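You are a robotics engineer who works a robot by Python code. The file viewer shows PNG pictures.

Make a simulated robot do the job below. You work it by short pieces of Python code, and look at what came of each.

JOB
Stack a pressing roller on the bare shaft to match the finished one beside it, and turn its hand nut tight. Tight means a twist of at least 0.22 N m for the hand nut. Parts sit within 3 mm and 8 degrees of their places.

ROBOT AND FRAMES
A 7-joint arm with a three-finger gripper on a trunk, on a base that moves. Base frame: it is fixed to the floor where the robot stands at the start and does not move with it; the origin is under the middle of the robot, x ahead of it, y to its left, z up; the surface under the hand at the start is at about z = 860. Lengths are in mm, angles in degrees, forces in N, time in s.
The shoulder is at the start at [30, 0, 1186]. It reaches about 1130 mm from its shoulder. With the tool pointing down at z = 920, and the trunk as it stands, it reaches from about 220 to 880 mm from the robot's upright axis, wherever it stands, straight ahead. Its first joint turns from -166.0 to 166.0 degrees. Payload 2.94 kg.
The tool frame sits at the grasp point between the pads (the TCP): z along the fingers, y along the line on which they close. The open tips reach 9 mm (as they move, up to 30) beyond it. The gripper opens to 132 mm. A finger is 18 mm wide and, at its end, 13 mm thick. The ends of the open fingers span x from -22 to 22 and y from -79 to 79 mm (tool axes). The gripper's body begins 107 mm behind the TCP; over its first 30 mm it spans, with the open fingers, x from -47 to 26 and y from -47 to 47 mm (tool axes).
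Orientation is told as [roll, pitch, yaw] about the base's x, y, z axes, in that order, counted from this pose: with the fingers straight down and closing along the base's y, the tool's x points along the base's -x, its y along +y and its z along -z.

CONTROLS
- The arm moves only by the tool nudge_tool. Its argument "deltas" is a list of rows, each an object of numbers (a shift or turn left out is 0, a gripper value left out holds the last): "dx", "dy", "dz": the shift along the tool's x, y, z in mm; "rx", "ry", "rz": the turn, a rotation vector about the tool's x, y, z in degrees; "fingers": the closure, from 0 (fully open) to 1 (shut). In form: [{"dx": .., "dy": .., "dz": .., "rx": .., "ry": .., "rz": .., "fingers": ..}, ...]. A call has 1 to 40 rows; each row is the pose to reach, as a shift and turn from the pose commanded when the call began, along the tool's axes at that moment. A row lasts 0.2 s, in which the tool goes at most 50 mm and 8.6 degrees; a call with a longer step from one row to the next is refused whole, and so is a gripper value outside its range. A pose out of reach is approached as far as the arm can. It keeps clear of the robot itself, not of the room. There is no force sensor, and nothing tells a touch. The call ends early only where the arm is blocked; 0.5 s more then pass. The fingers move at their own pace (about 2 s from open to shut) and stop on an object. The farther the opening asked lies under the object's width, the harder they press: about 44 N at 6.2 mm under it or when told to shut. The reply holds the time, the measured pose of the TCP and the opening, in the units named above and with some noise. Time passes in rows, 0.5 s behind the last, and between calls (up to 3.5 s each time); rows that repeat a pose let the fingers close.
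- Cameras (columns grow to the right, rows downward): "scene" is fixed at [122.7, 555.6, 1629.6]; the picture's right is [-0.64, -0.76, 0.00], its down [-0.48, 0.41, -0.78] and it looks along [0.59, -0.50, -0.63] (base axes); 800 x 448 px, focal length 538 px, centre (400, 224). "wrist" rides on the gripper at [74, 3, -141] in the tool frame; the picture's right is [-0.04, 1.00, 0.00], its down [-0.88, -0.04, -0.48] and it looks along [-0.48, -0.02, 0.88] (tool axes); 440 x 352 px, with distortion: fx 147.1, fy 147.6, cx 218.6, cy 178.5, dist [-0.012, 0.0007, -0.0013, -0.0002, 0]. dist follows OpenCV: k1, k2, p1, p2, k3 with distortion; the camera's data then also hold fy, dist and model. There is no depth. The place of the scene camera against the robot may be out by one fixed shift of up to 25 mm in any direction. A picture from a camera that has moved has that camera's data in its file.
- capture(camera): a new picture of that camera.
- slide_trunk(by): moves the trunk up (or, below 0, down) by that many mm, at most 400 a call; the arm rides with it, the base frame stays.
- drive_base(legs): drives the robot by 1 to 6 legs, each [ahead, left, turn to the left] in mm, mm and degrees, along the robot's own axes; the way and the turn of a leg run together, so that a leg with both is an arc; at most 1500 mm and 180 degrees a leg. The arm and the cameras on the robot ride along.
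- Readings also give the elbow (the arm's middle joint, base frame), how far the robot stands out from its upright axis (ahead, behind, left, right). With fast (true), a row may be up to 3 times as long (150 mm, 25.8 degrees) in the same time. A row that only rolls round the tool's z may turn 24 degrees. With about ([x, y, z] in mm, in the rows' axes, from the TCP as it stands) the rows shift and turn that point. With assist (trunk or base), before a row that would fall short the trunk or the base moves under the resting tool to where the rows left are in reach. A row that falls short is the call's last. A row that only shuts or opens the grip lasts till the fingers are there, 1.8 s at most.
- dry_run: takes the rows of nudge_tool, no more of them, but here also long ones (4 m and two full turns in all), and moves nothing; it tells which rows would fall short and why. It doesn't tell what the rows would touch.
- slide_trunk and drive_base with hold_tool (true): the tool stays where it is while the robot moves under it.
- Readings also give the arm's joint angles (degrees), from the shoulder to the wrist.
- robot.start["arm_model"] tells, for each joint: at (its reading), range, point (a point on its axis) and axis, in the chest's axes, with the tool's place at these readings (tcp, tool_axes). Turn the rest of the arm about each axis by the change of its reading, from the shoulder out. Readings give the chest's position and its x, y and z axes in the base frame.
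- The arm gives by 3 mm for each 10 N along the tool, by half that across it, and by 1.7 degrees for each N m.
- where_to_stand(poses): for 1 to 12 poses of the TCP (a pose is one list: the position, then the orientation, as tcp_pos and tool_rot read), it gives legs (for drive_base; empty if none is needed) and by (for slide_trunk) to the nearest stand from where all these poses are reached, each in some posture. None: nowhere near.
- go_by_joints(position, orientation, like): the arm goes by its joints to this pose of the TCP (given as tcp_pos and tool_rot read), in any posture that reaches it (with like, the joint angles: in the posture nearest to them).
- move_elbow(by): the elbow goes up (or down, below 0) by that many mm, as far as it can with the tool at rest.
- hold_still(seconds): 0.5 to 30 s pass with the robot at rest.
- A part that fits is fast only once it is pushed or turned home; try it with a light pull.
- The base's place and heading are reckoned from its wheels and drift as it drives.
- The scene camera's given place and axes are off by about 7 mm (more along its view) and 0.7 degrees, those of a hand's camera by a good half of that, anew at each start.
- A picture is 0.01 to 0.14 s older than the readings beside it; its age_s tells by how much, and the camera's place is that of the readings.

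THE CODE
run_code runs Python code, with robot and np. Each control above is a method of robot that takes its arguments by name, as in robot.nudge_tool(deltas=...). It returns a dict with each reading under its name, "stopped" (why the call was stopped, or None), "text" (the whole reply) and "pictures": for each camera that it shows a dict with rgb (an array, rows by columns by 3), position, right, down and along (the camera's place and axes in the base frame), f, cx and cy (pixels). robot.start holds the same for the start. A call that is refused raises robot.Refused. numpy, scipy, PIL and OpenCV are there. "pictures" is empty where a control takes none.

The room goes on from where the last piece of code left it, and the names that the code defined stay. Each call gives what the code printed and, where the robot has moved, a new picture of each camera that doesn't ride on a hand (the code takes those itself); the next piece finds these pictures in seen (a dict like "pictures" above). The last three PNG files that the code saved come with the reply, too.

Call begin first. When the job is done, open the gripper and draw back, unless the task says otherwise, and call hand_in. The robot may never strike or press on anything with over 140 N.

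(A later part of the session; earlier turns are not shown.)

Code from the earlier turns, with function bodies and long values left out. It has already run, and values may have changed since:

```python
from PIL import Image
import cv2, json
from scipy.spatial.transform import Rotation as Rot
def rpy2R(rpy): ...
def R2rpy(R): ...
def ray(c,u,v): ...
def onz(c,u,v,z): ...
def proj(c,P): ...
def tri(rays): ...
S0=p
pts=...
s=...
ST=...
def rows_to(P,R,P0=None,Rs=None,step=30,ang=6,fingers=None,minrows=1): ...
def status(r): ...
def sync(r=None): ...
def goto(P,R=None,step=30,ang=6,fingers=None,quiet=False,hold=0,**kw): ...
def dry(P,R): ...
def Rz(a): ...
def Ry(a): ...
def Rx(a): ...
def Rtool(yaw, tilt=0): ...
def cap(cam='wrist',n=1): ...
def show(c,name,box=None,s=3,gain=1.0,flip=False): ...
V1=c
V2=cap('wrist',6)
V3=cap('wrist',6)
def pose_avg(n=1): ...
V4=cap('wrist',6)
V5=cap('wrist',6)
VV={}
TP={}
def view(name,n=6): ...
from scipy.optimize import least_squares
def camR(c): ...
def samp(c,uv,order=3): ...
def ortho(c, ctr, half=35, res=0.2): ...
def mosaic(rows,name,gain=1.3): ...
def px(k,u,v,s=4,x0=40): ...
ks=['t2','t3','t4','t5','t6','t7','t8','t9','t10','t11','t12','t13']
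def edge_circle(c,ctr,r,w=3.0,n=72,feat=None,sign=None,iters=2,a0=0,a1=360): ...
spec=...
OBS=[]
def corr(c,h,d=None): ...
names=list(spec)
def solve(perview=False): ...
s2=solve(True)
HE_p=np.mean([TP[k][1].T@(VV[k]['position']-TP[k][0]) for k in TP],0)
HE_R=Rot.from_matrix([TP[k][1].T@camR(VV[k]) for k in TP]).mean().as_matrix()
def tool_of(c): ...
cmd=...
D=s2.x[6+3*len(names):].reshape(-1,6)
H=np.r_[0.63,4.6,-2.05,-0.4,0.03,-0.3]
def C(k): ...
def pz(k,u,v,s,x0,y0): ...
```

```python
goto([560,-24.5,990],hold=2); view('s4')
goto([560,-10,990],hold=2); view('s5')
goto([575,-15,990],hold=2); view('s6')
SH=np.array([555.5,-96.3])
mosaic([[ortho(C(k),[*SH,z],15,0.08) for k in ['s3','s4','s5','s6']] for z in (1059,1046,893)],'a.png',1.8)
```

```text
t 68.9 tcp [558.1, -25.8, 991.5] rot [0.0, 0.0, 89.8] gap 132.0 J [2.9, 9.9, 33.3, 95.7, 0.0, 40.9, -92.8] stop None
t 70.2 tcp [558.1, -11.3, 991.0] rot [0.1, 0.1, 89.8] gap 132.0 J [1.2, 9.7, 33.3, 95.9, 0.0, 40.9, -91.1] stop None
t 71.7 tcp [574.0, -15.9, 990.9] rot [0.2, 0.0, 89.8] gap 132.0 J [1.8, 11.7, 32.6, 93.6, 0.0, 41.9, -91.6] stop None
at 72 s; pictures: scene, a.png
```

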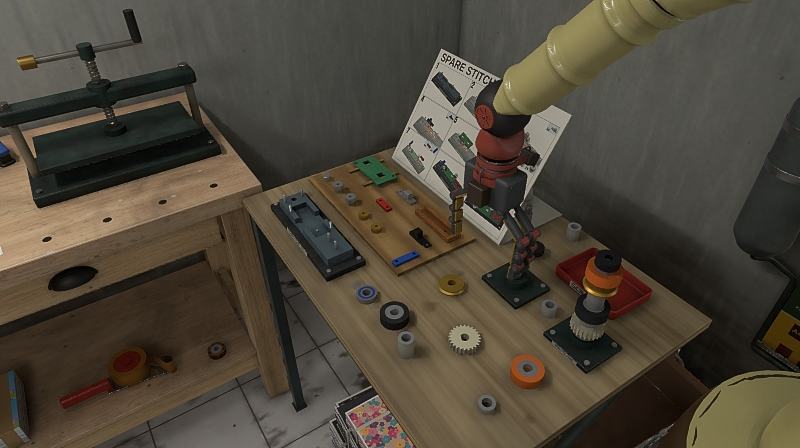

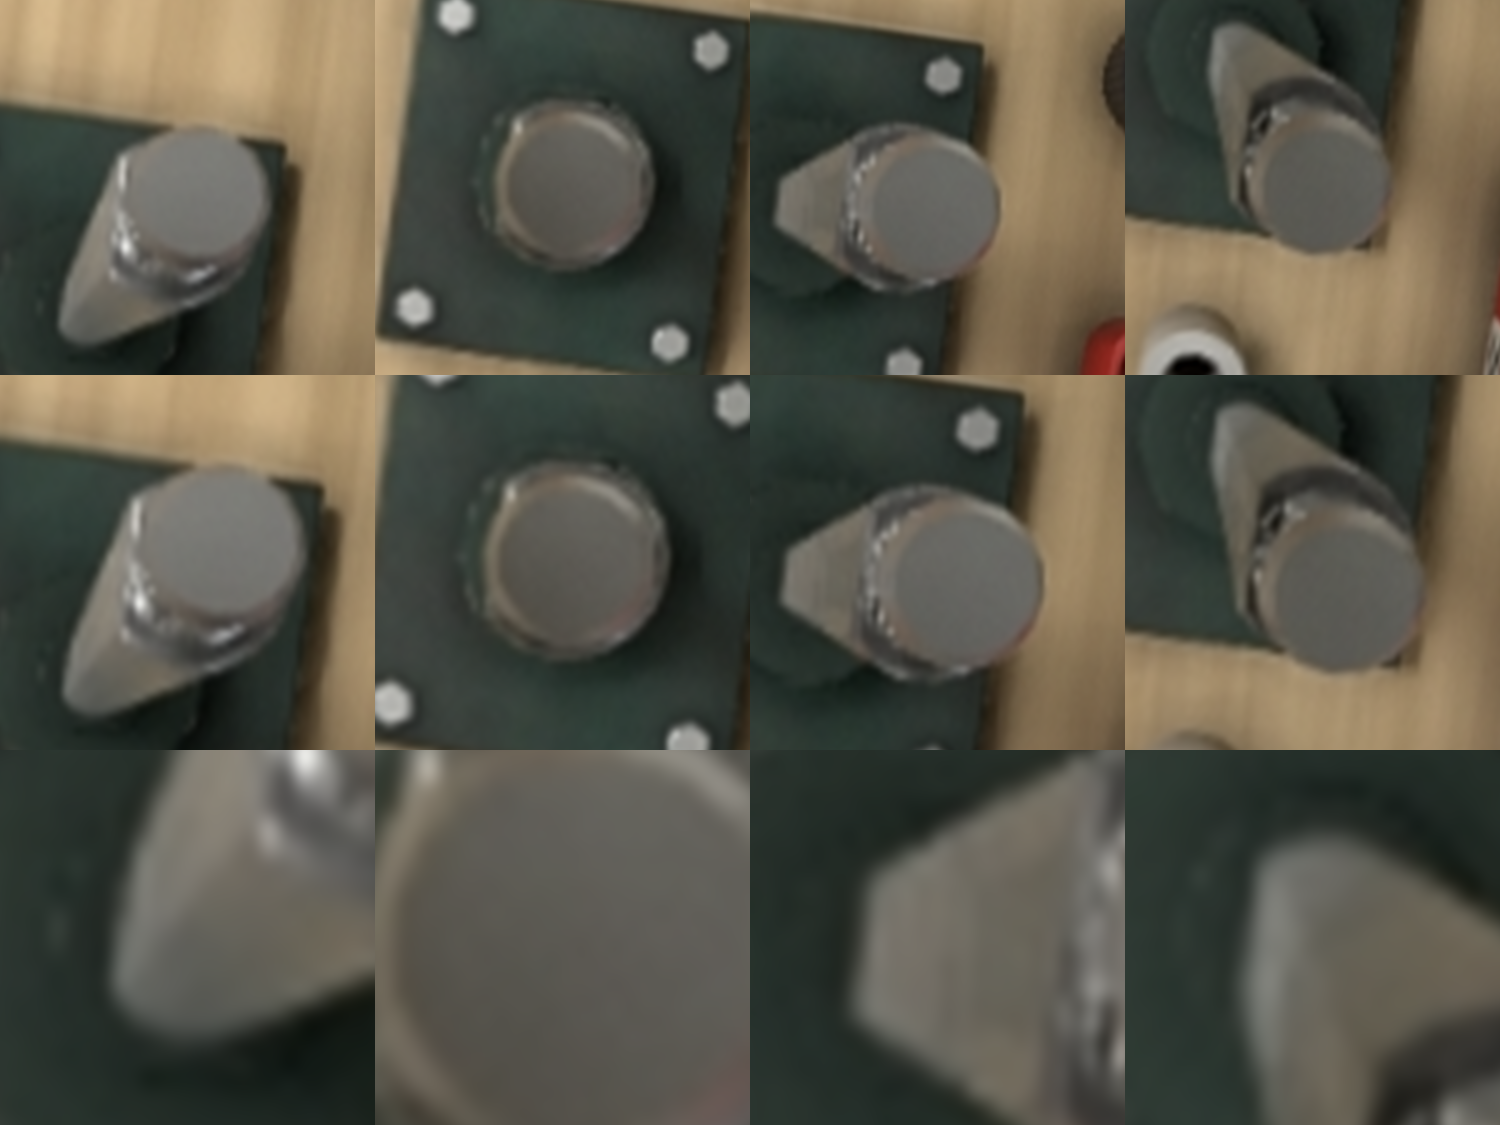

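```python
def blob(c,P,half=8,res=0.25):
    # centre of a bright bolt head on a dark plate, on the plane z=P[2]
    P=np.array(P,float).copy()
    for it in range(3):
        o=ortho(c,P,half,res).mean(2); t=np.arange(-half,half,res)+res/2
        X,Y=np.meshgrid(-t,-t,indexing='ij'); m=np.hypot(X,Y)<half*0.95
        if (o[m]==0).any(): return None
        lo=np.percentile(o[m],30); hi=np.percentile(o[m],97)
        wgt=np.clip((o-lo)/(hi-lo)-0.35,0,0.5)*m
        P[0]+=(wgt*X).sum()/wgt.sum(); P[1]+=(wgt*Y).sum()/wgt.sum()
    return P
pb=[tri([pz('s2',826,278,5,120,20),pz('s3',888,260,5,120,20),pz('t2',151,455,4,40,0)]),
    tri([pz('s2',775,482,5,120,20),pz('s3',819,499,5,120,20),pz('t2',342,472,4,40,0),pz('t3',119,13,4,40,0)]),
    tri([pz('s2',960,500,5,120,20),pz('t2',290,198,4,40,0)])]
print(pb)
PAT=(pb[0][0]+pb[2][0])[:2]/2; print(PAT)
def side(c,xy,z0,z1,half=40,res=0.2,off=0):
    d=c['position'][:2]-xy; d/=np.linalg.norm(d); t=np.array([-d[1],d[0]])
    zs=np.arange(z1,z0,-res); ss=np.arange(-half,half,res)
    Z,S=np.meshgrid(zs,ss,indexing='ij')
    P=np.stack([xy[0]+d[0]*off+t[0]*S.ravel(),xy[1]+d[1]*off+t[1]*S.ravel(),Z.ravel()],1)
    o=samp(c,proj(c,P)).reshape(len(zs),len(ss),3)
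    for z in range(int(np.ceil(z0/10))*10,int(z1),10):
        i=int(round((z1-z)/res)); o[i,:25]=[255,0,0]; o[i,-25:]=[255,0,0]
        o=np.ascontiguousarray(o)
    im=np.clip(o*1.4,0,255).astype(np.uint8)
    for z in range(int(np.ceil(z0/10))*10,int(z1),10):
        cv2.putText(im,str(z),(0,int(round((z1-z)/res))-2),cv2.FONT_HERSHEY_SIMPLEX,0.4,(255,255,0),1)
    return im
mosaic([[side(corr(V3,H),PAT,860,1080,off=14),side(corr(V3,H),PAT,860,1080,off=27),side(corr(V2,H),PAT,860,1080,off=14),side(corr(V2,H),PAT,860,1080,off=27)]],'a.png',1)
MID=tri([pz('s2',691,367,5,120,20),pz('s3',726,367,5,120,20),pz('t2',258,584,4,40,0),ray(corr(V5,H),440-(818+.5)/3-.5,352-(739+.5)/3-.5),ray(corr(V3,H),440-(455+.5)/3-.5,352-(720+.5)/3-.5)]);print(MID)
mosaic([[side(corr(V5,H),SH,860,1080,off=6),side(corr(V4,H),SH,860,1080,off=6),side(corr(V5,H),MID[0][:2],860,1080,off=14)]],'b.png',1)
```

```text
[(array([ 421. , -112.4,  877.4]), [0.6196379986658652, 0.5200155960683038, 0.34231149721200993]), (array([430.1, -45. , 875.2]), [1.3038898233866694, 0.6066790502905951, 1.0236716395012064, 1.5138252934081686]), (array([352.6, -34.5, 876.8]), [0.3115455537732729, 0.3115455537733904])]
[386.8 -73.4]
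Traceback (most recent call last):
  File "code17", line 31, in <module>
    mosaic([[side(corr(V3,H),PAT,860,1080,off=14),side(corr(V3,H),PAT,860,1080,off=27),side(corr(V2,H),PAT,860,1080,off=14),side(corr(V2,H),PAT,860,1080,off=27)]],'a.png',1)
             ~~~~^^^^^^^^^^^^^^^^^^^^^^^^^^^^^^^^
  File "code17", line 25, in side
    i=int(round((z1-z)/res)); o[i,:25]=[255,0,0]; o[i,-25:]=[255,0,0]
                              ~^^^^^^^
IndexError: index 1100 is out of bounds for axis 0 with size 1100
at 72 s; pictures: none, as the robot has not moved
```

```python
mosaic([[side(corr(V3,H),PAT,855,1080,off=14),side(corr(V3,H),PAT,855,1080,off=27),side(corr(V2,H),PAT,855,1080,off=14),side(corr(V2,H),PAT,855,1080,off=27)]],'a.png',1)
MID=tri([pz('s2',691,367,5,120,20),pz('s3',726,367,5,120,20),pz('t2',258,584,4,40,0),ray(corr(V5,H),440-(818+.5)/3-.5,352-(739+.5)/3-.5),ray(corr(V3,H),440-(455+.5)/3-.5,352-(720+.5)/3-.5)]);print(MID)
mosaic([[side(corr(V5,H),SH,855,1080,off=6),side(corr(V4,H),SH,855,1080,off=6),side(corr(V5,H),MID[0][:2],855,1080,off=14)]],'b.png',1)
```

```text
(array([468.2, -86.3, 883.3]), [0.8585820746258699, 0.564878709242004, 1.6915364154099883, 0.7583589543619262, 0.7212967186277469])
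at 72 s; pictures: a.png, b.png
```

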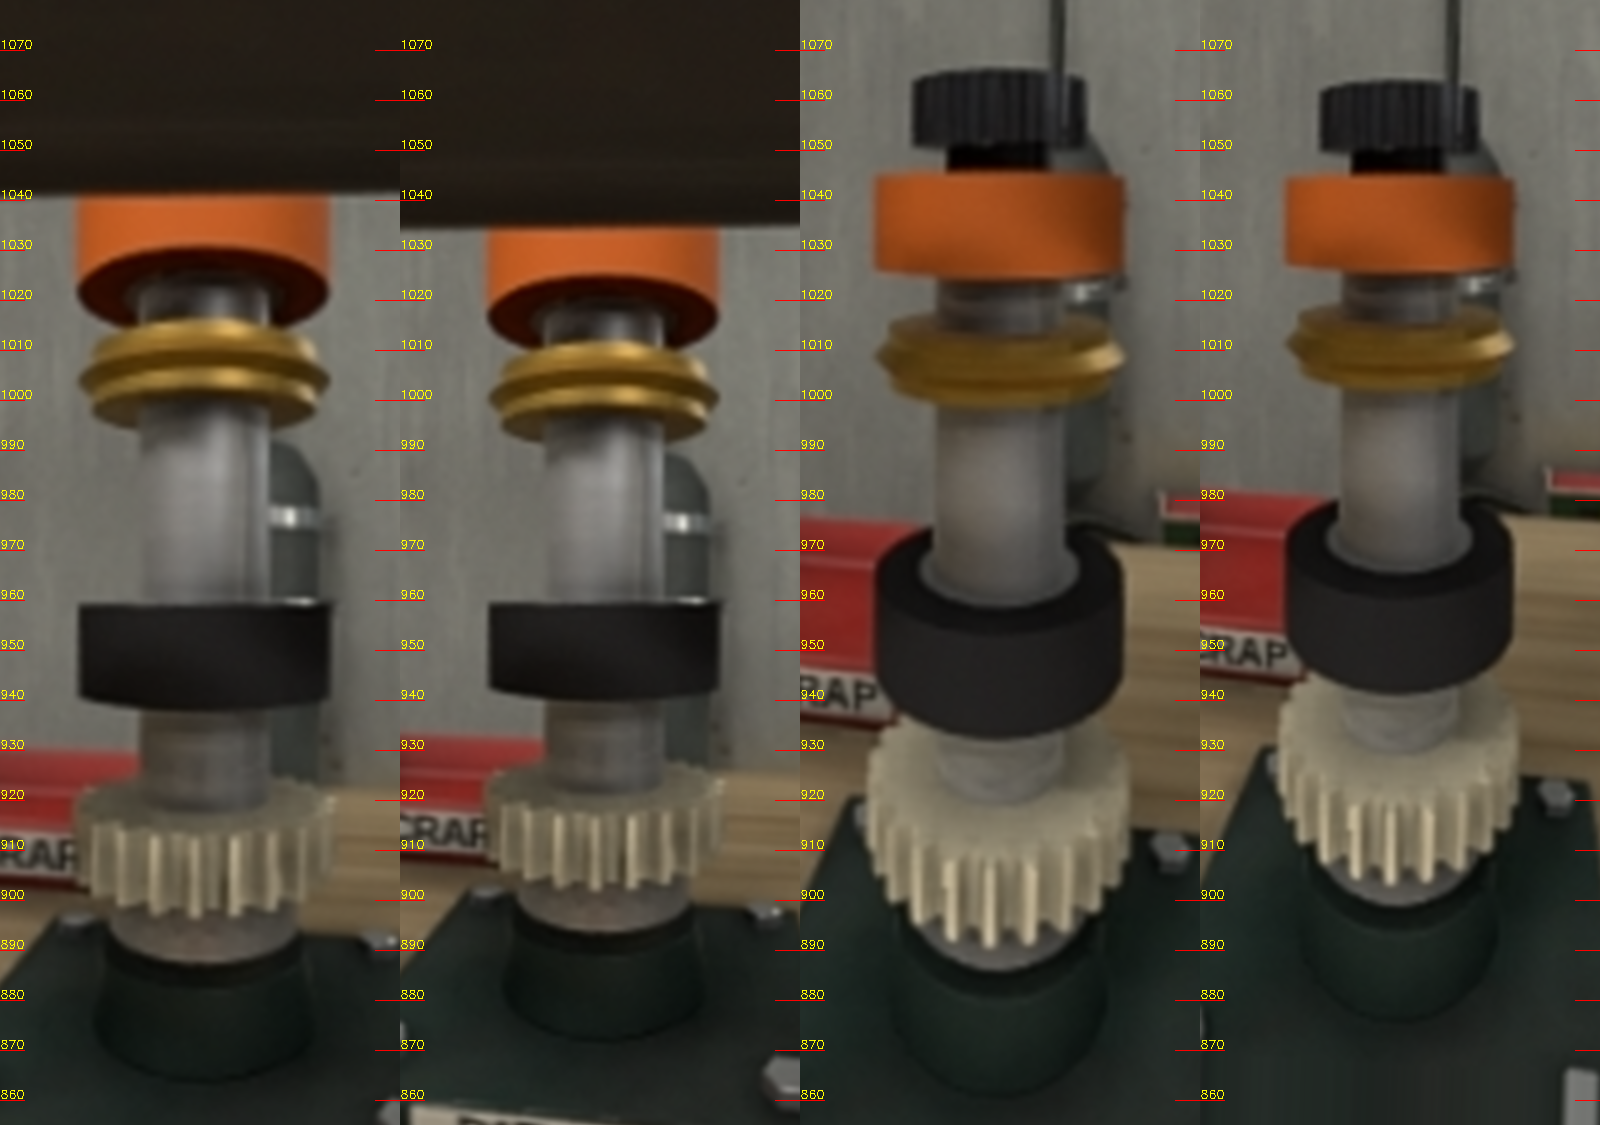

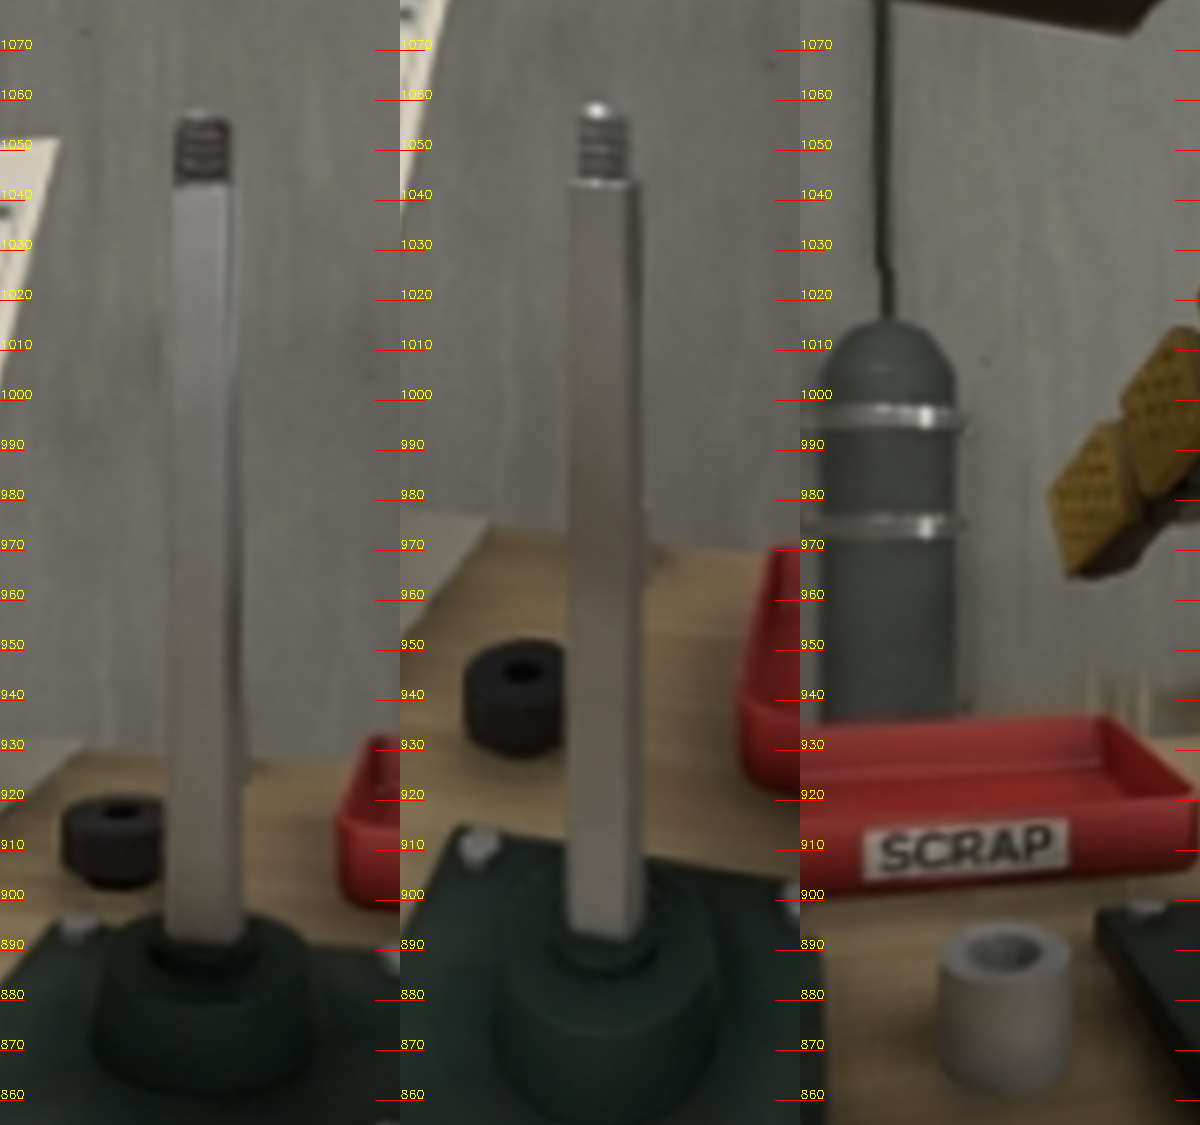

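```python
def grip(f,n=1,quiet=False):
    r=robot.nudge_tool(deltas=[{'fingers':float(f)}]*n); ST['last']=r
    if not quiet: status(r)
    return r
goto([560,0,1130]); goto([520,60,1130],Rtool(50))
FI={}
for f in (0,0.3,0.45,0.6,0.7,0.8,1.0):
    r=grip(f,3); FI[f]=(r['finger_gap'],cap('wrist',3),cap('scene',3))
mosaic([[np.array(Image.fromarray(FI[f][1]['rgb'].astype(np.uint8)).crop((110,120,350,260)).resize((720,420),Image.BICUBIC)) for f in fs] for fs in ((0,0.3),(0.45,0.6),(0.7,0.8))],'a.png',1.4)
u,v=proj(S0,ST['P'])[0]; u=int(u);v=int(v)
mosaic([[np.array(Image.fromarray(FI[f][2]['rgb'].astype(np.uint8)).crop((u-65,v-100,u+65,v+40)).resize((520,560),Image.BICUBIC)) for f in fs] for fs in ((0,0.3,0.45),(0.6,0.8,1.0))],'b.png',1.5)
```

```text
t 74.3 tcp [558.6, 1.3, 1132.9] rot [0.1, 0.0, 89.8] gap 132.0 J [0.0, 2.8, 25.6, 94.3, 0.0, 57.1, -89.9] stop None
t 76.2 tcp [518.6, 58.6, 1131.1] rot [-0.1, -0.1, 49.8] gap 132.0 J [-6.8, -2.3, 26.7, 99.8, 0.0, 55.6, -43.1] stop None
t 77.5 tcp [519.7, 59.3, 1133.4] rot [0.0, 0.0, 50.0] gap 132.0 J [-6.8, -2.2, 26.7, 99.7, 0.0, 55.7, -43.2] stop None
t 79.1 tcp [519.0, 60.1, 1132.2] rot [0.0, 0.1, 50.0] gap 91.9 J [-6.8, -2.2, 26.7, 99.6, 0.0, 55.7, -43.1] stop None
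t 80.3 tcp [519.3, 60.0, 1132.5] rot [0.0, -0.3, 50.0] gap 72.7 J [-6.7, -2.3, 26.7, 99.7, 0.3, 55.4, -43.5] stop None
t 81.7 tcp [519.6, 59.7, 1131.1] rot [0.0, -0.2, 50.0] gap 52.7 J [-6.7, -2.3, 26.7, 99.7, 0.3, 55.4, -43.5] stop None
t 83.1 tcp [519.8, 60.1, 1131.6] rot [0.0, -0.2, 50.0] gap 40.4 J [-6.8, -2.2, 26.7, 99.6, 0.2, 55.6, -43.3] stop None
t 84.3 tcp [519.8, 59.7, 1131.0] rot [0.0, -0.1, 50.0] gap 26.0 J [-6.7, -2.2, 26.7, 99.6, 0.1, 55.6, -43.3] stop None
t 85.7 tcp [519.6, 58.4, 1133.2] rot [0.0, 0.0, 50.0] gap 0.0 J [-6.8, -2.2, 26.7, 99.7, 0.1, 55.7, -43.2] stop None
at 86 s; pictures: scene, a.png, b.png
```

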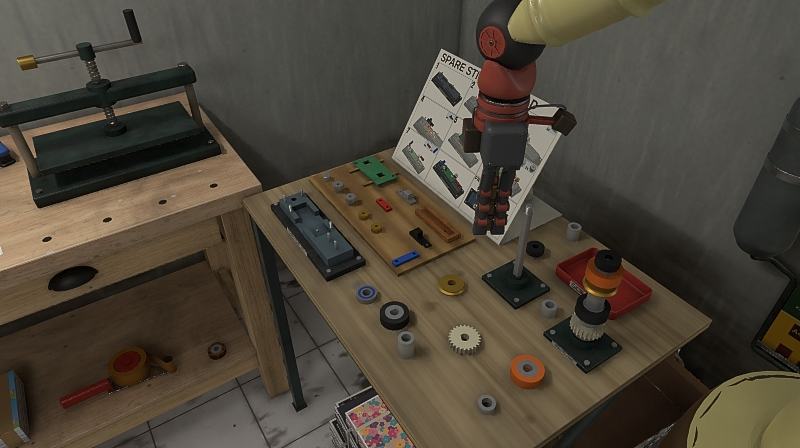

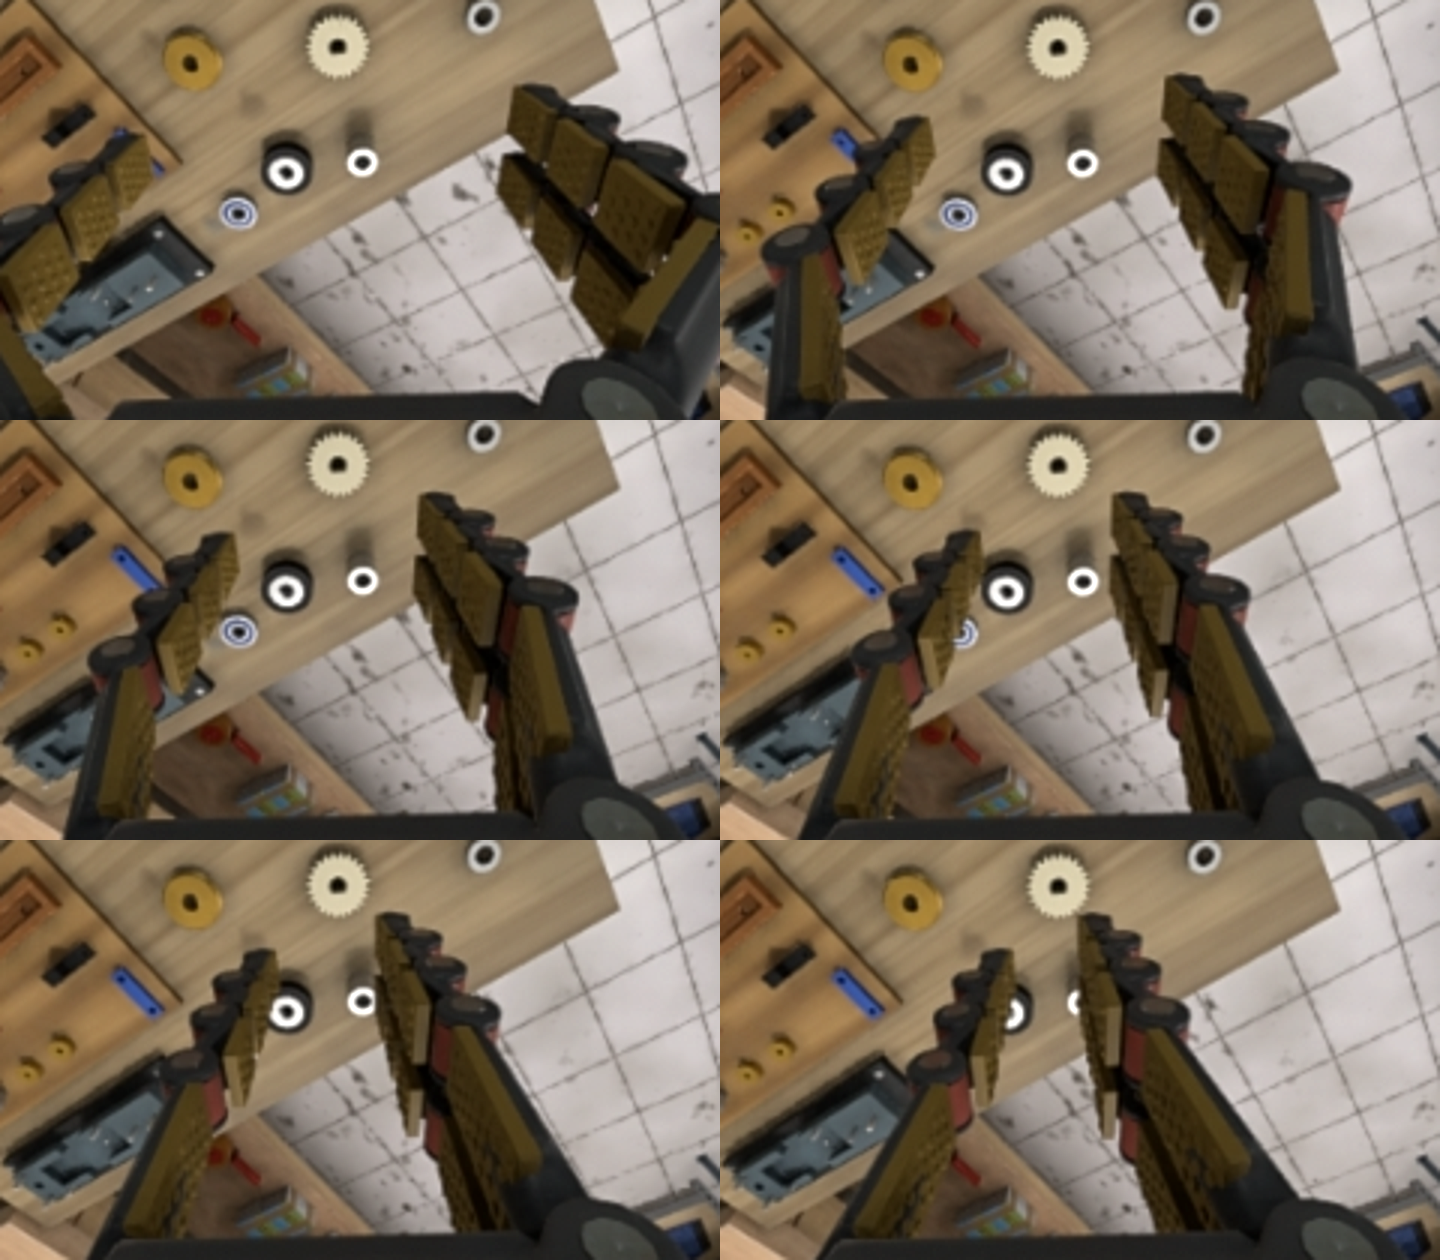

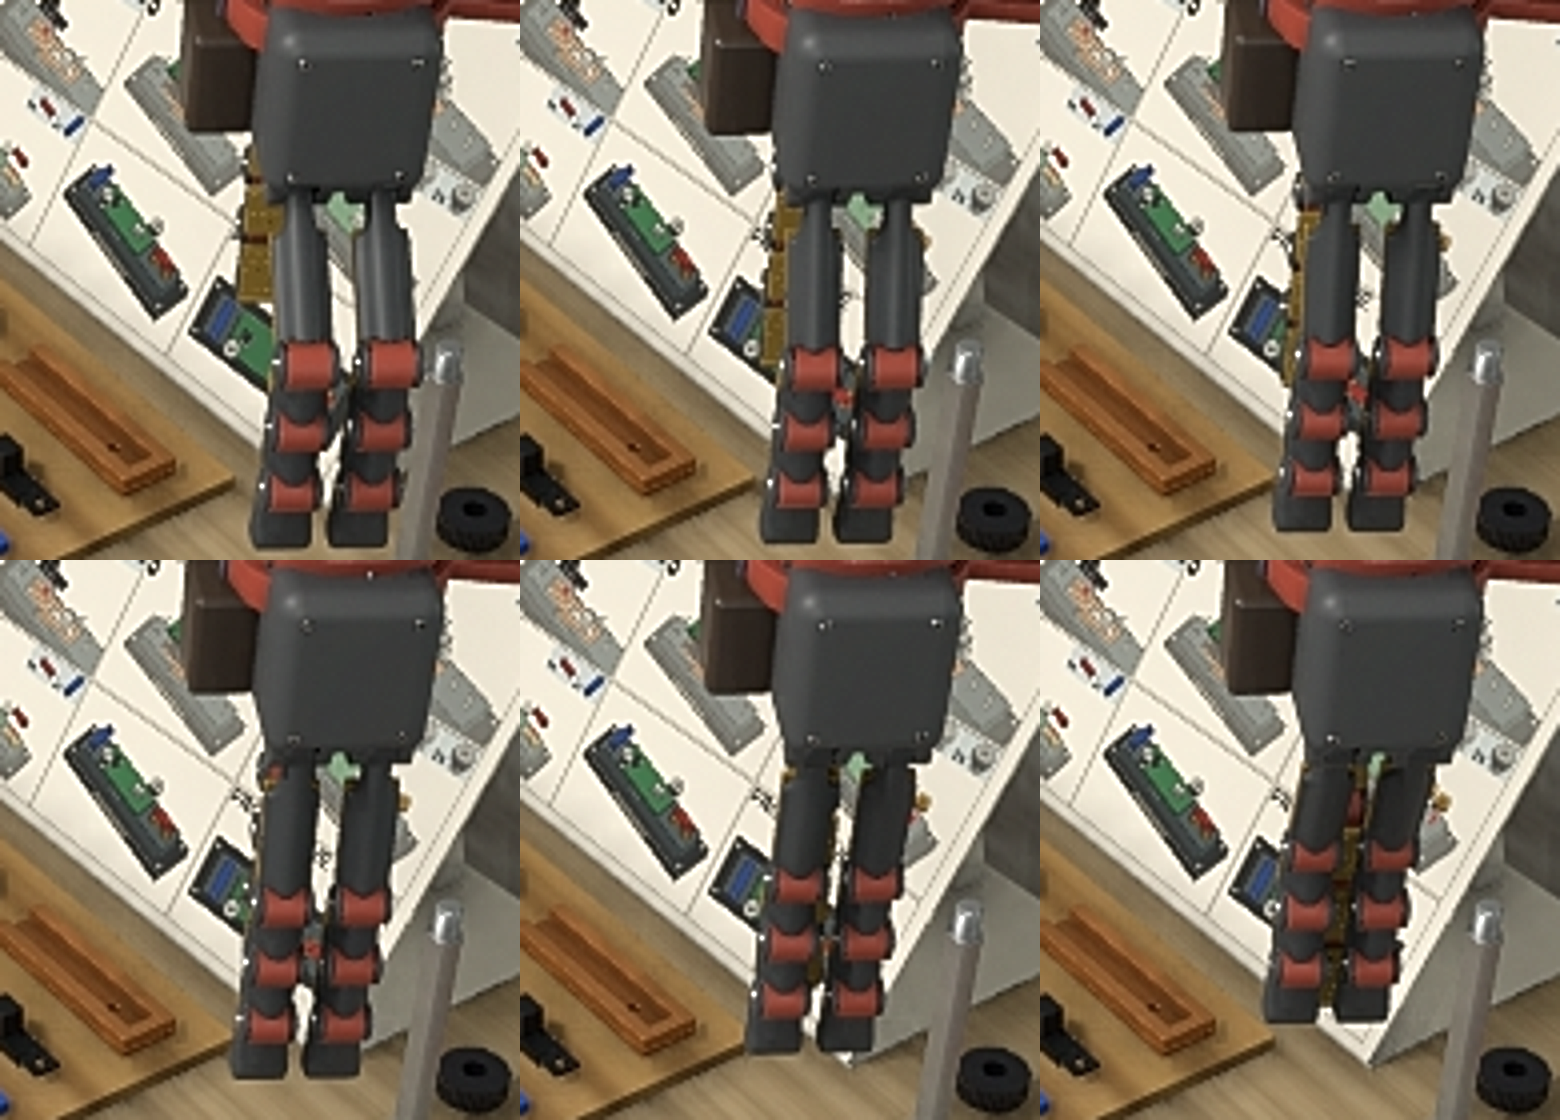

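```python
def toolcam(c,h=None):
    h=H if h is None else h
    o=dict(c); o.update(position=HE_p.copy(),right=HE_R[:,0],down=HE_R[:,1],along=HE_R[:,2]); return corr(o,h)
tc=toolcam(FI[0][1]); print(tc['position'])
for f,a,b in [(0,(514,92),(146,138)),(.3,(446,80),(212,122)),(.45,(419,77),(236,117)),(.6,(394,76),(260,115)),(.7,(377,77),(276,113)),(.8,(359,78),(293,114))]:
    out=[]
    for (u,v),x in ((a,21.5),(b,8.5)):
        o,d=ray(tc,110+(u+.5)/3-.5,120+(v+.5)/3-.5); out.append(o+d*(x-o[0])/d[0])
    print(f,132*(1-f),out)
# bolts in all views
B0={'a':[512.5,-124.6,877],'b':[521.5,-57.2,877],'c':[598.7,-67.8,877],'d':[589.8,-134.8,877],'e':[421,-112.4,877],'f':[430.1,-45,877],'g':[352.6,-34.5,877],'h':[343.5,-102,877]}
VV.update(V1=V1,V2=V2,V3=V3,V4=V4,V5=V5)
kk=['t1','t2','t3','t4','t10','t11','t12','t13','s1','s2','s3','s4','s5','s6','V1','V3','V5']
mosaic([[ortho(C(k),B0[b],11,0.25) for k in kk] for b in B0],'a.png',1.5)
```

```text
[  70.6    3.2 -145.9]
0 132 [array([21.5, 64.3, -2.2]), array([  8.5, -64.8,   0.4])]
0.3 92.39999999999999 [array([21.5, 45.3, 14.1]), array([  8.5, -43.8,  13.8])]
0.45 72.60000000000001 [array([21.5, 36.2, 19.1]), array([  8.5, -35.3,  18.2])]
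0.6 52.800000000000004 [array([21.5, 27.1, 21.7]), array([  8.5, -25.9,  19.4])]
0.7 39.60000000000001 [array([21.5, 20.5, 21.2]), array([  8.5, -19.7,  21. ])]
0.8 26.399999999999995 [array([21.5, 13.5, 20.8]), array([  8.5, -12.8,  19.2])]
at 86 s; pictures: a.png
```

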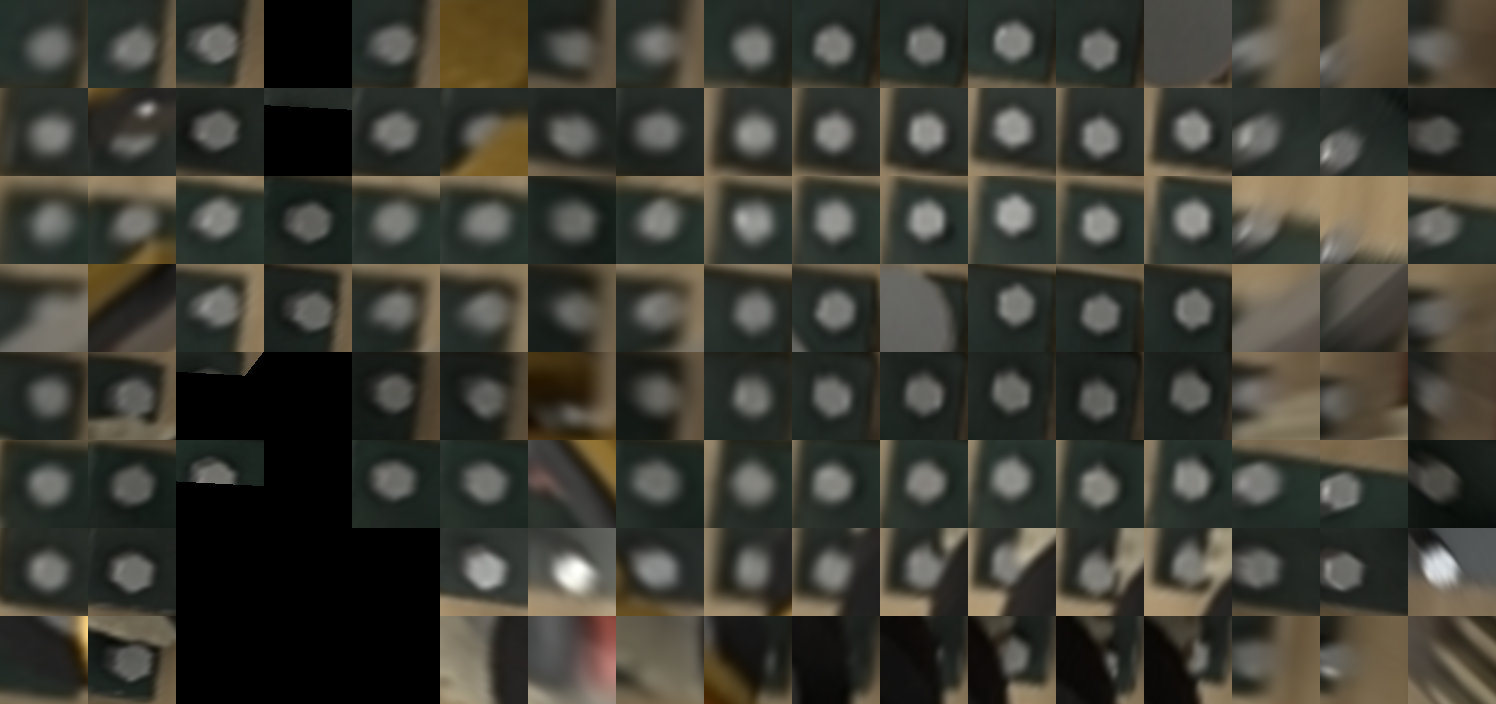

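```python
grip(0,2)
goto([640,120,1080],Rtool(0,0))
goto([680,120,990],Rtool(0,35),hold=2); view('u1')
goto([600,100,1010],Rtool(-60,40),hold=2); view('u2')
goto([560,60,990],Rtool(-90,40),hold=2); view('u3')
goto([600,120,1040],Rtool(0,0))
goto([560,120,990],Rtool(0,-25),hold=2); view('u4')
goto([580,130,1040],Rtool(0,0))
G2={n:s2.x[6+3*i:9+3*i].copy() for i,n in enumerate(names)}
new=['u1','u2','u3','u4','s1','s2','s3','s4','s5','s6']
for n,(rad,feat,sg,w) in spec.items():
    for k in new:
        best=None
        for dx in (-3,0,3):
            for dy in (-3,0,3):
                e=edge_circle(C(k),G2[n]+[dx,dy,0],rad,3,36,feat,sg,2)
                if e and abs(e['r']-rad)<2 and (best is None or e['inl']-e['rms']>best['inl']-best['rms']): best=e
        if best and best['inl']>0.8:
            e=edge_circle(C(k),best['ctr'],best['r'],2,72,feat,sg,2)
            if e and e['inl']>0.9 and e['rms']<0.24:
                OBS.append((n,k,e)); print(n,k,e['ctr']-G2[n],round(e['r'],2),round(e['inl'],2),round(e['rms'],2))
ks=ks+new
s2=solve(True); print(s2.x[6+3*len(names):].reshape(-1,6).round(2).tolist())
```

```text
t 88.1 tcp [519.1, 60.0, 1132.3] rot [0.1, -0.1, 50.0] gap 131.7 J [-6.8, -2.1, 26.7, 99.6, 0.2, 55.7, -43.4] stop None
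t 90.4 tcp [639.7, 119.0, 1080.1] rot [0.0, 0.0, 0.0] gap 131.7 J [-11.0, 17.1, 24.5, 81.5, 0.1, 56.6, 10.8] stop None
t 92.4 tcp [677.1, 121.5, 992.4] rot [-0.1, -35.0, 0.2] gap 131.7 J [-13.7, -2.3, 58.9, 82.4, -50.2, 10.0, 60.9] stop None
t 95.5 tcp [597.9, 101.4, 1011.4] rot [0.3, -39.7, -60.2] gap 131.7 J [-27.3, -6.3, 72.9, 64.2, -48.8, 57.9, 117.7] stop None
t 97.5 tcp [558.9, 61.4, 991.9] rot [0.3, -39.7, -90.2] gap 131.7 J [-23.7, 1.4, 70.6, 58.8, -38.2, 71.6, 133.6] stop None
t 102.0 tcp [598.1, 121.3, 1042.7] rot [0.2, -0.2, 0.0] gap 131.7 J [-11.8, -0.9, 56.4, 67.3, 0.2, 56.7, 11.6] stop None
t 103.8 tcp [559.9, 120.9, 992.6] rot [0.3, 25.0, 0.4] gap 131.7 J [-10.4, 17.2, 50.0, 58.9, 4.8, 78.2, 8.2] stop None
t 105.7 tcp [579.0, 131.4, 1041.5] rot [0.2, -0.3, 0.0] gap 131.7 J [-13.2, -3.3, 56.1, 70.6, 0.3, 56.1, 13.0] stop None
orange u2 [-0.6  2.6  0. ] 17.01 1.0 0.17
orange u3 [0.7 1.2 0. ] 17.12 1.0 0.21
orange u4 [-0.3 -0.7  0. ] 16.99 1.0 0.08
orange s1 [-0.3 -2.2  0. ] 16.69 1.0 0.14
black u1 [-0.2 -0.4  0. ] 17.13 1.0 0.11
black u2 [-2.   2.2  0. ] 17.02 1.0 0.11
black u4 [ 0.6 -0.3  0. ] 17.3 1.0 0.14
black s1 [-0.4 -1.8  0. ] 17.37 0.92 0.21
black s4 [2.3 0.3 0. ] 17.52 1.0 0.21
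black s5 [-1.1 -0.1  0. ] 17.36 1.0 0.21
black s6 [ 0.3 -2.5  0. ] 17.31 0.93 0.19
long u4 [ 0.3 -0.2  0. ] 14.08 1.0 0.16
long s1 [-0.2 -1.8  0. ] 14.06 0.99 0.18
long s2 [0.3 0.9 0. ] 14.2 0.94 0.21
long s3 [0.4 0.1 0. ] 14.05 0.97 0.22
long s4 [2.  0.7 0. ] 14.05 1.0 0.16
long s5 [-0.9 -0.   0. ] 13.85 1.0 0.19
long s6 [ 0.7 -2.5  0. ] 13.93 1.0 0.2
short u4 [-0.2 -0.4  0. ] 14.2 1.0 0.14
short s3 [ 0.1 -0.6  0. ] 14.15 1.0 0.2
short s4 [1.4 0.  0. ] 14.14 0.97 0.19
bear u1 [-0.  -0.5  0. ] 16.96 1.0 0.19
rms px 0.027577791192573656 h [0.68, 4.22, -0.88, -0.38, 0.05, -0.32] sd [0.09, 0.18, 0.25, 0.02, 0.02, 0.03, 0.15, 0.14, 0.3]
orange [408.1  53.1 882. ]
black [645.1 137.8 882. ]
long [574.4 172.  902. ]
short [412.4 146.3 873.9]
bear [723.3 141.3 873.7]
[[0.51, 0.22, -0.42, 0.01, -0.01, 0.01], [-0.44, -0.88, 0.09, -0.03, -0.0, 0.02], [0.54, -0.08, -0.4, -0.0, -0.02, 0.04], [0.56, -0.34, 0.24, -0.01, -0.02, -0.01], [-0.32, -0.8, 0.23, -0.03, 0.05, 0.02], [0.4, -1.58, -0.36, -0.07, 0.0, -0.03], [-0.36, -0.2, 0.61, 0.02, -0.01, -0.04], [-0.12, 1.16, 0.04, 0.04, -0.05, -0.02], [-0.33, 0.26, 1.1, 0.01, 0.0, -0.03], [-0.12, 0.72, 0.17, 0.03, 0.01, -0.01], [0.11, 0.48, -0.27, -0.0, -0.01, 0.02], [-0.53, -0.05, 0.04, -0.01, 0.03, 0.07], [-0.31, 0.33, -0.52, 0.01, 0.03, 0.03], [0.68, -0.52, 0.57, -0.02, -0.05, -0.01], [-0.17, 0.25, -0.07, 0.01, 0.0, -0.01], [0.26, 0.18, -0.82, 0.02, -0.0, 0.0], [0.25, 0.84, 0.32, 0.06, -0.01, -0.04], [0.01, -0.46, -0.4, -0.04, 0.0, -0.0], [-0.1, 0.14, -0.38, -0.01, 0.03, -0.03], [-1.18, 0.06, -0.72, -0.03, 0.06, 0.04], [0.87, -0.47, 0.19, -0.01, -0.05, -0.03], [-0.24, 0.72, 0.76, 0.06, -0.01, 0.03]]
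at 106 s; pictures: scene
```

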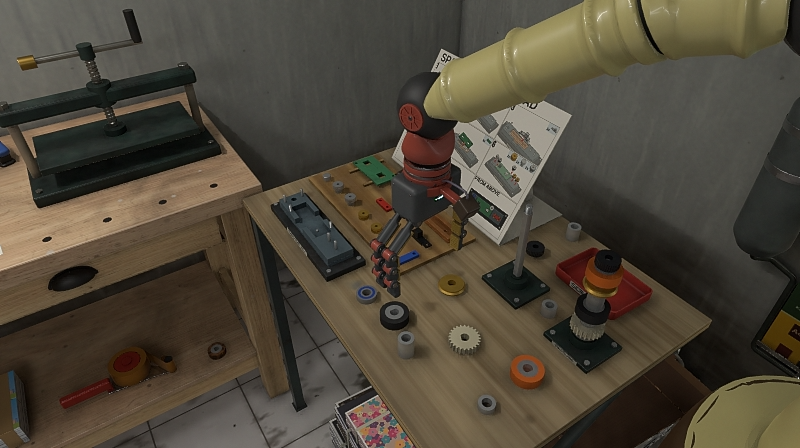

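```python
H=s2.x[:6].copy()
G2={n:s2.x[6+3*i:9+3*i].copy() for i,n in enumerate(names)}
DD={k:s2.x[6+3*len(names):].reshape(-1,6)[i] for i,k in enumerate(ks)}
def C(k): return corr(VV[k],H,DD.get(k))
print(ST['last']['text'])
# bolts from near-vertical views
B={}
for b,kl in {'a':['s1','s2','s3','s4','s5','t3'],'b':['s1','s2','s3','s4','s5','s6','t3','t10'],'c':['s2','s3','s4','s5','s6','t3','t4'],'d':['s1','s4','s5','s6','t3','t4'],'e':['s2','s3','s4','s5','s6','t2'],'f':['s1','s2','s3','s4','s5','s6','t2'],'g':['t1','t2','t10','s1']}.items():
    Ps=[blob(C(k),[*B0[b][:2],875],7) for k in kl]
    B[b]=np.mean(Ps[:len(kl)],0); print(b,B[b].round(2).tolist(),np.std(Ps,0).round(2).tolist(), tri([(C(k)['position'],(P-C(k)['position'])/np.linalg.norm(P-C(k)['position'])) for k,P in zip(kl,Ps)])[0])
SH=np.mean([B[b][:2] for b in 'abcd'],0); print('SH',SH.round(2).tolist())
e1=B['c']-B['b']+B['d']-B['a']; e2=B['b']-B['a']+B['c']-B['d']; print(np.degrees(np.arctan2(e1[1],e1[0])),np.degrees(np.arctan2(e2[1],e2[0])))
sp=[(G2[n],np.array([340,180])+(np.array(pts[n][0])+.5)/4-.5) for n in names]
sp+=[(B[b],np.array([340,180])+(np.array(u)+.5)/4-.5) for b,u in {'a':(811,422),'b':(706,481),'c':(597,383),'f':(849,608),'g':(987,730)}.items()]
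sp+=[(np.r_[SH,1057.5],np.array([500,190])+(np.array([173,97])+.5)/6-.5)]
s=least_squares(lambda h:np.r_[np.concatenate([proj(corr(S0,h),P)[0]-u for P,u in sp]),h*[.02,.02,.02,.2,.2,.2]],np.zeros(6))
HS=s.x; print(HS,s.fun.round(1))
SC=corr(S0,HS)
u0,v0=proj(S0,[520,60,1130])[0].astype(int)
for f,uvs in [(0,[(281,547),(357,547)]),(.3,[(789-520,542),(862-520,542)]),(.45,[(1303-1040,531),(1374-1040,531)]),(.6,[(259,517),(331,517)]),(.8,[(773-520,493),(845-520,493)]),(1,[(1292-1040,462),(1361-1040,462)])]:
    P,R=np.array([519.5,59.7,1131.9]),Rtool(50)
    for u,v in uvs:
        o,d=ray(SC,u0-65+(u+.5)/4-.5,v0-100+(v+.5)/4-.5); o=R.T@(o-P); d=R.T@d
        y=66*(1-f)+13
        print(f,o+d*(y-o[1])/d[1])
```

```text
time_s: 105.7
tcp_pos: [579.0, 131.4, 1041.5]
tool_rot: [0.2, -0.3, 0.0]
finger_gap: 131.7
joint angles: [-13.2, -3.3, 56.1, 70.6, 0.3, 56.1, 13.0]
elbow: [216.6, 42.6, 1505.9]
joints allow a turn about the tool's z of: [150.0, -180.0]
trunk travel left (down, up): [-254.0, 286.0]
robot x, y, heading: [0.8, 0.5, -0.1]
stands out: [636.0, 270.0, 277.0, 270.0]
chest position: [4.8, 2.9, 1180.4]
chest axes: [[1.0, 0.0, -0.0037], [0.0, 1.0, -0.0019], [0.0037, 0.0019, 1.0]]
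a [511.85, -124.98, 875.0] [0.23, 0.43, 0.0] [ 512.  -124.6  876.3]
b [521.25, -57.52, 875.0] [0.23, 0.29, 0.0] [521.3 -57.4 875.8]
c [598.74, -68.23, 875.0] [0.24, 0.41, 0.0] [598.6 -68.1 875.8]
d [589.51, -135.73, 875.0] [0.4, 0.48, 0.0] [ 589.4 -135.3  875.9]
e [420.33, -112.33, 875.0] [0.44, 0.16, 0.0] [ 420.1 -112.4  874.4]
f [430.05, -44.81, 875.0] [0.2, 0.21, 0.0] [430.3 -44.8 875.6]
Traceback (most recent call last):
  File "code22", line 11, in <module>
    B[b]=np.mean(Ps[:len(kl)],0); print(b,B[b].round(2).tolist(),np.std(Ps,0).round(2).tolist(), tri([(C(k)['position'],(P-C(k)['position'])/np.linalg.norm(P-C(k)['position'])) for k,P in zip(kl,Ps)])[0])
         ~~~~~~~^^^^^^^^^^^^^^^^
ValueError: setting an array element with a sequence. The requested array has an inhomogeneous shape after 1 dimensions. The detected shape was (4,) + inhomogeneous part.
at 106 s; pictures: none, as the robot has not moved
```

```python
for b,kl in {'a':['s1','s2','s3','s4','s5'],'b':['s1','s2','s3','s4','s5','s6'],'c':['s2','s3','s4','s5','s6','t4'],'d':['s1','s4','s5','s6'],'e':['s2','s3','s4','s5','s6','t2'],'f':['s1','s2','s3','s4','s5','s6','t2'],'g':['t1','t2']}.items():
    Ps=[blob(C(k),[*B0[b][:2],875.8],7) for k in kl]; Ps=[P for P in Ps if P is not None]
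    B[b]=np.mean(Ps,0); print(b,B[b].round(2).tolist(),np.std(Ps,0).round(2).tolist())
SH=np.mean([B[b][:2] for b in 'abcd'],0); print('SH',SH.round(2).tolist())
e1=B['c']-B['b']+B['d']-B['a']; e2=B['b']-B['a']+B['c']-B['d']; print(np.degrees(np.arctan2(e1[1],e1[0])),np.degrees(np.arctan2(e2[1],e2[0])))
sp=[(G2[n],np.array([340,180])+(np.array(pts[n][0])+.5)/4-.5) for n in names]
sp+=[(B[b],np.array([340,180])+(np.array(u)+.5)/4-.5) for b,u in {'a':(811,422),'b':(706,481),'c':(597,383),'f':(849,608),'g':(987,730)}.items()]
sp+=[(np.r_[SH,1057.5],np.array([500,190])+(np.array([173,97])+.5)/6-.5)]
s=least_squares(lambda h:np.r_[np.concatenate([proj(corr(S0,h),P)[0]-u for P,u in sp]),h*[.02,.02,.02,.2,.2,.2]],np.zeros(6))
HS=s.x; print(HS,s.fun.round(1))
SC=corr(S0,HS)
u0,v0=proj(S0,[520,60,1130])[0].astype(int)
for f,uvs in [(0,[(281,547),(357,547)]),(.3,[(789-520,542),(862-520,542)]),(.45,[(1303-1040,531),(1374-1040,531)]),(.6,[(259,517),(331,517)]),(.8,[(773-520,493),(845-520,493)]),(1,[(1292-1040,462),(1361-1040,462)])]:
    P,R=np.array([519.5,59.7,1131.9]),Rtool(50)
    for u,v in uvs:
        o,d=ray(SC,u0-65+(u+.5)/4-.5,v0-100+(v+.5)/4-.5); o=R.T@(o-P); d=R.T@d
        y=66*(1-f)+13
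        print(f,o+d*(y-o[1])/d[1])
# stud top in close views
for k in ['s2','s3','s4','s5','s6']:
    print(k,C(k)['position'])
mosaic([[ortho(C(k),[*SH,z],10,0.06) for k in ['s3','s4','s5','s6']] for z in (1059,1057)],'a.png',1.8)
```

```text
a [511.85, -124.69, 875.8] [0.1, 0.11, 0.0]
b [521.21, -57.45, 875.8] [0.1, 0.16, 0.0]
c [598.57, -68.06, 875.8] [0.24, 0.18, 0.0]
d [589.17, -135.27, 875.8] [0.17, 0.18, 0.0]
e [420.65, -112.15, 875.8] [0.58, 0.17, 0.0]
f [430.33, -44.83, 875.8] [0.1, 0.19, 0.0]
g [353.02, -34.83, 875.8] [0.16, 0.73, 0.0]
SH [555.2, -96.36]
-7.802326689669213 82.05622715263146
[-12.    6.1  11.8   0.5   0.5   0.7] [ 0.1  0.2 -0.   0.1 -0.2  0.1 -0.2 -0.1  0.3  0.3 -0.   0.3 -0.1 -0.3 -0.1 -0.1 -0.1 -0.  -0.2 -0.2  0.4 -0.2 -0.2  0.1  0.2  0.1  0.1  0.1]
0 [-12.8  79.    2.4]
0 [13.  79.   2.9]
0.3 [-12.7  59.2  17.9]
0.3 [12.9 59.2 18.4]
0.45 [-13.1  49.3  21.6]
0.45 [12.1 49.3 22. ]
0.6 [-13.   39.4  23.7]
0.6 [12.9 39.4 24.1]
0.8 [-13.4  26.2  23.6]
0.8 [12.8 26.2 24.1]
1 [-12.4  13.   20. ]
1 [13.  13.  20.5]
s2 [ 541.1  -81.6 1195.3]
s3 [ 540.4  -83.3 1145.6]
s4 [ 554.8  -95.9 1136.1]
s5 [ 554.9  -80.5 1136.7]
s6 [ 570.7  -85.8 1135.8]
at 106 s; pictures: a.png
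```

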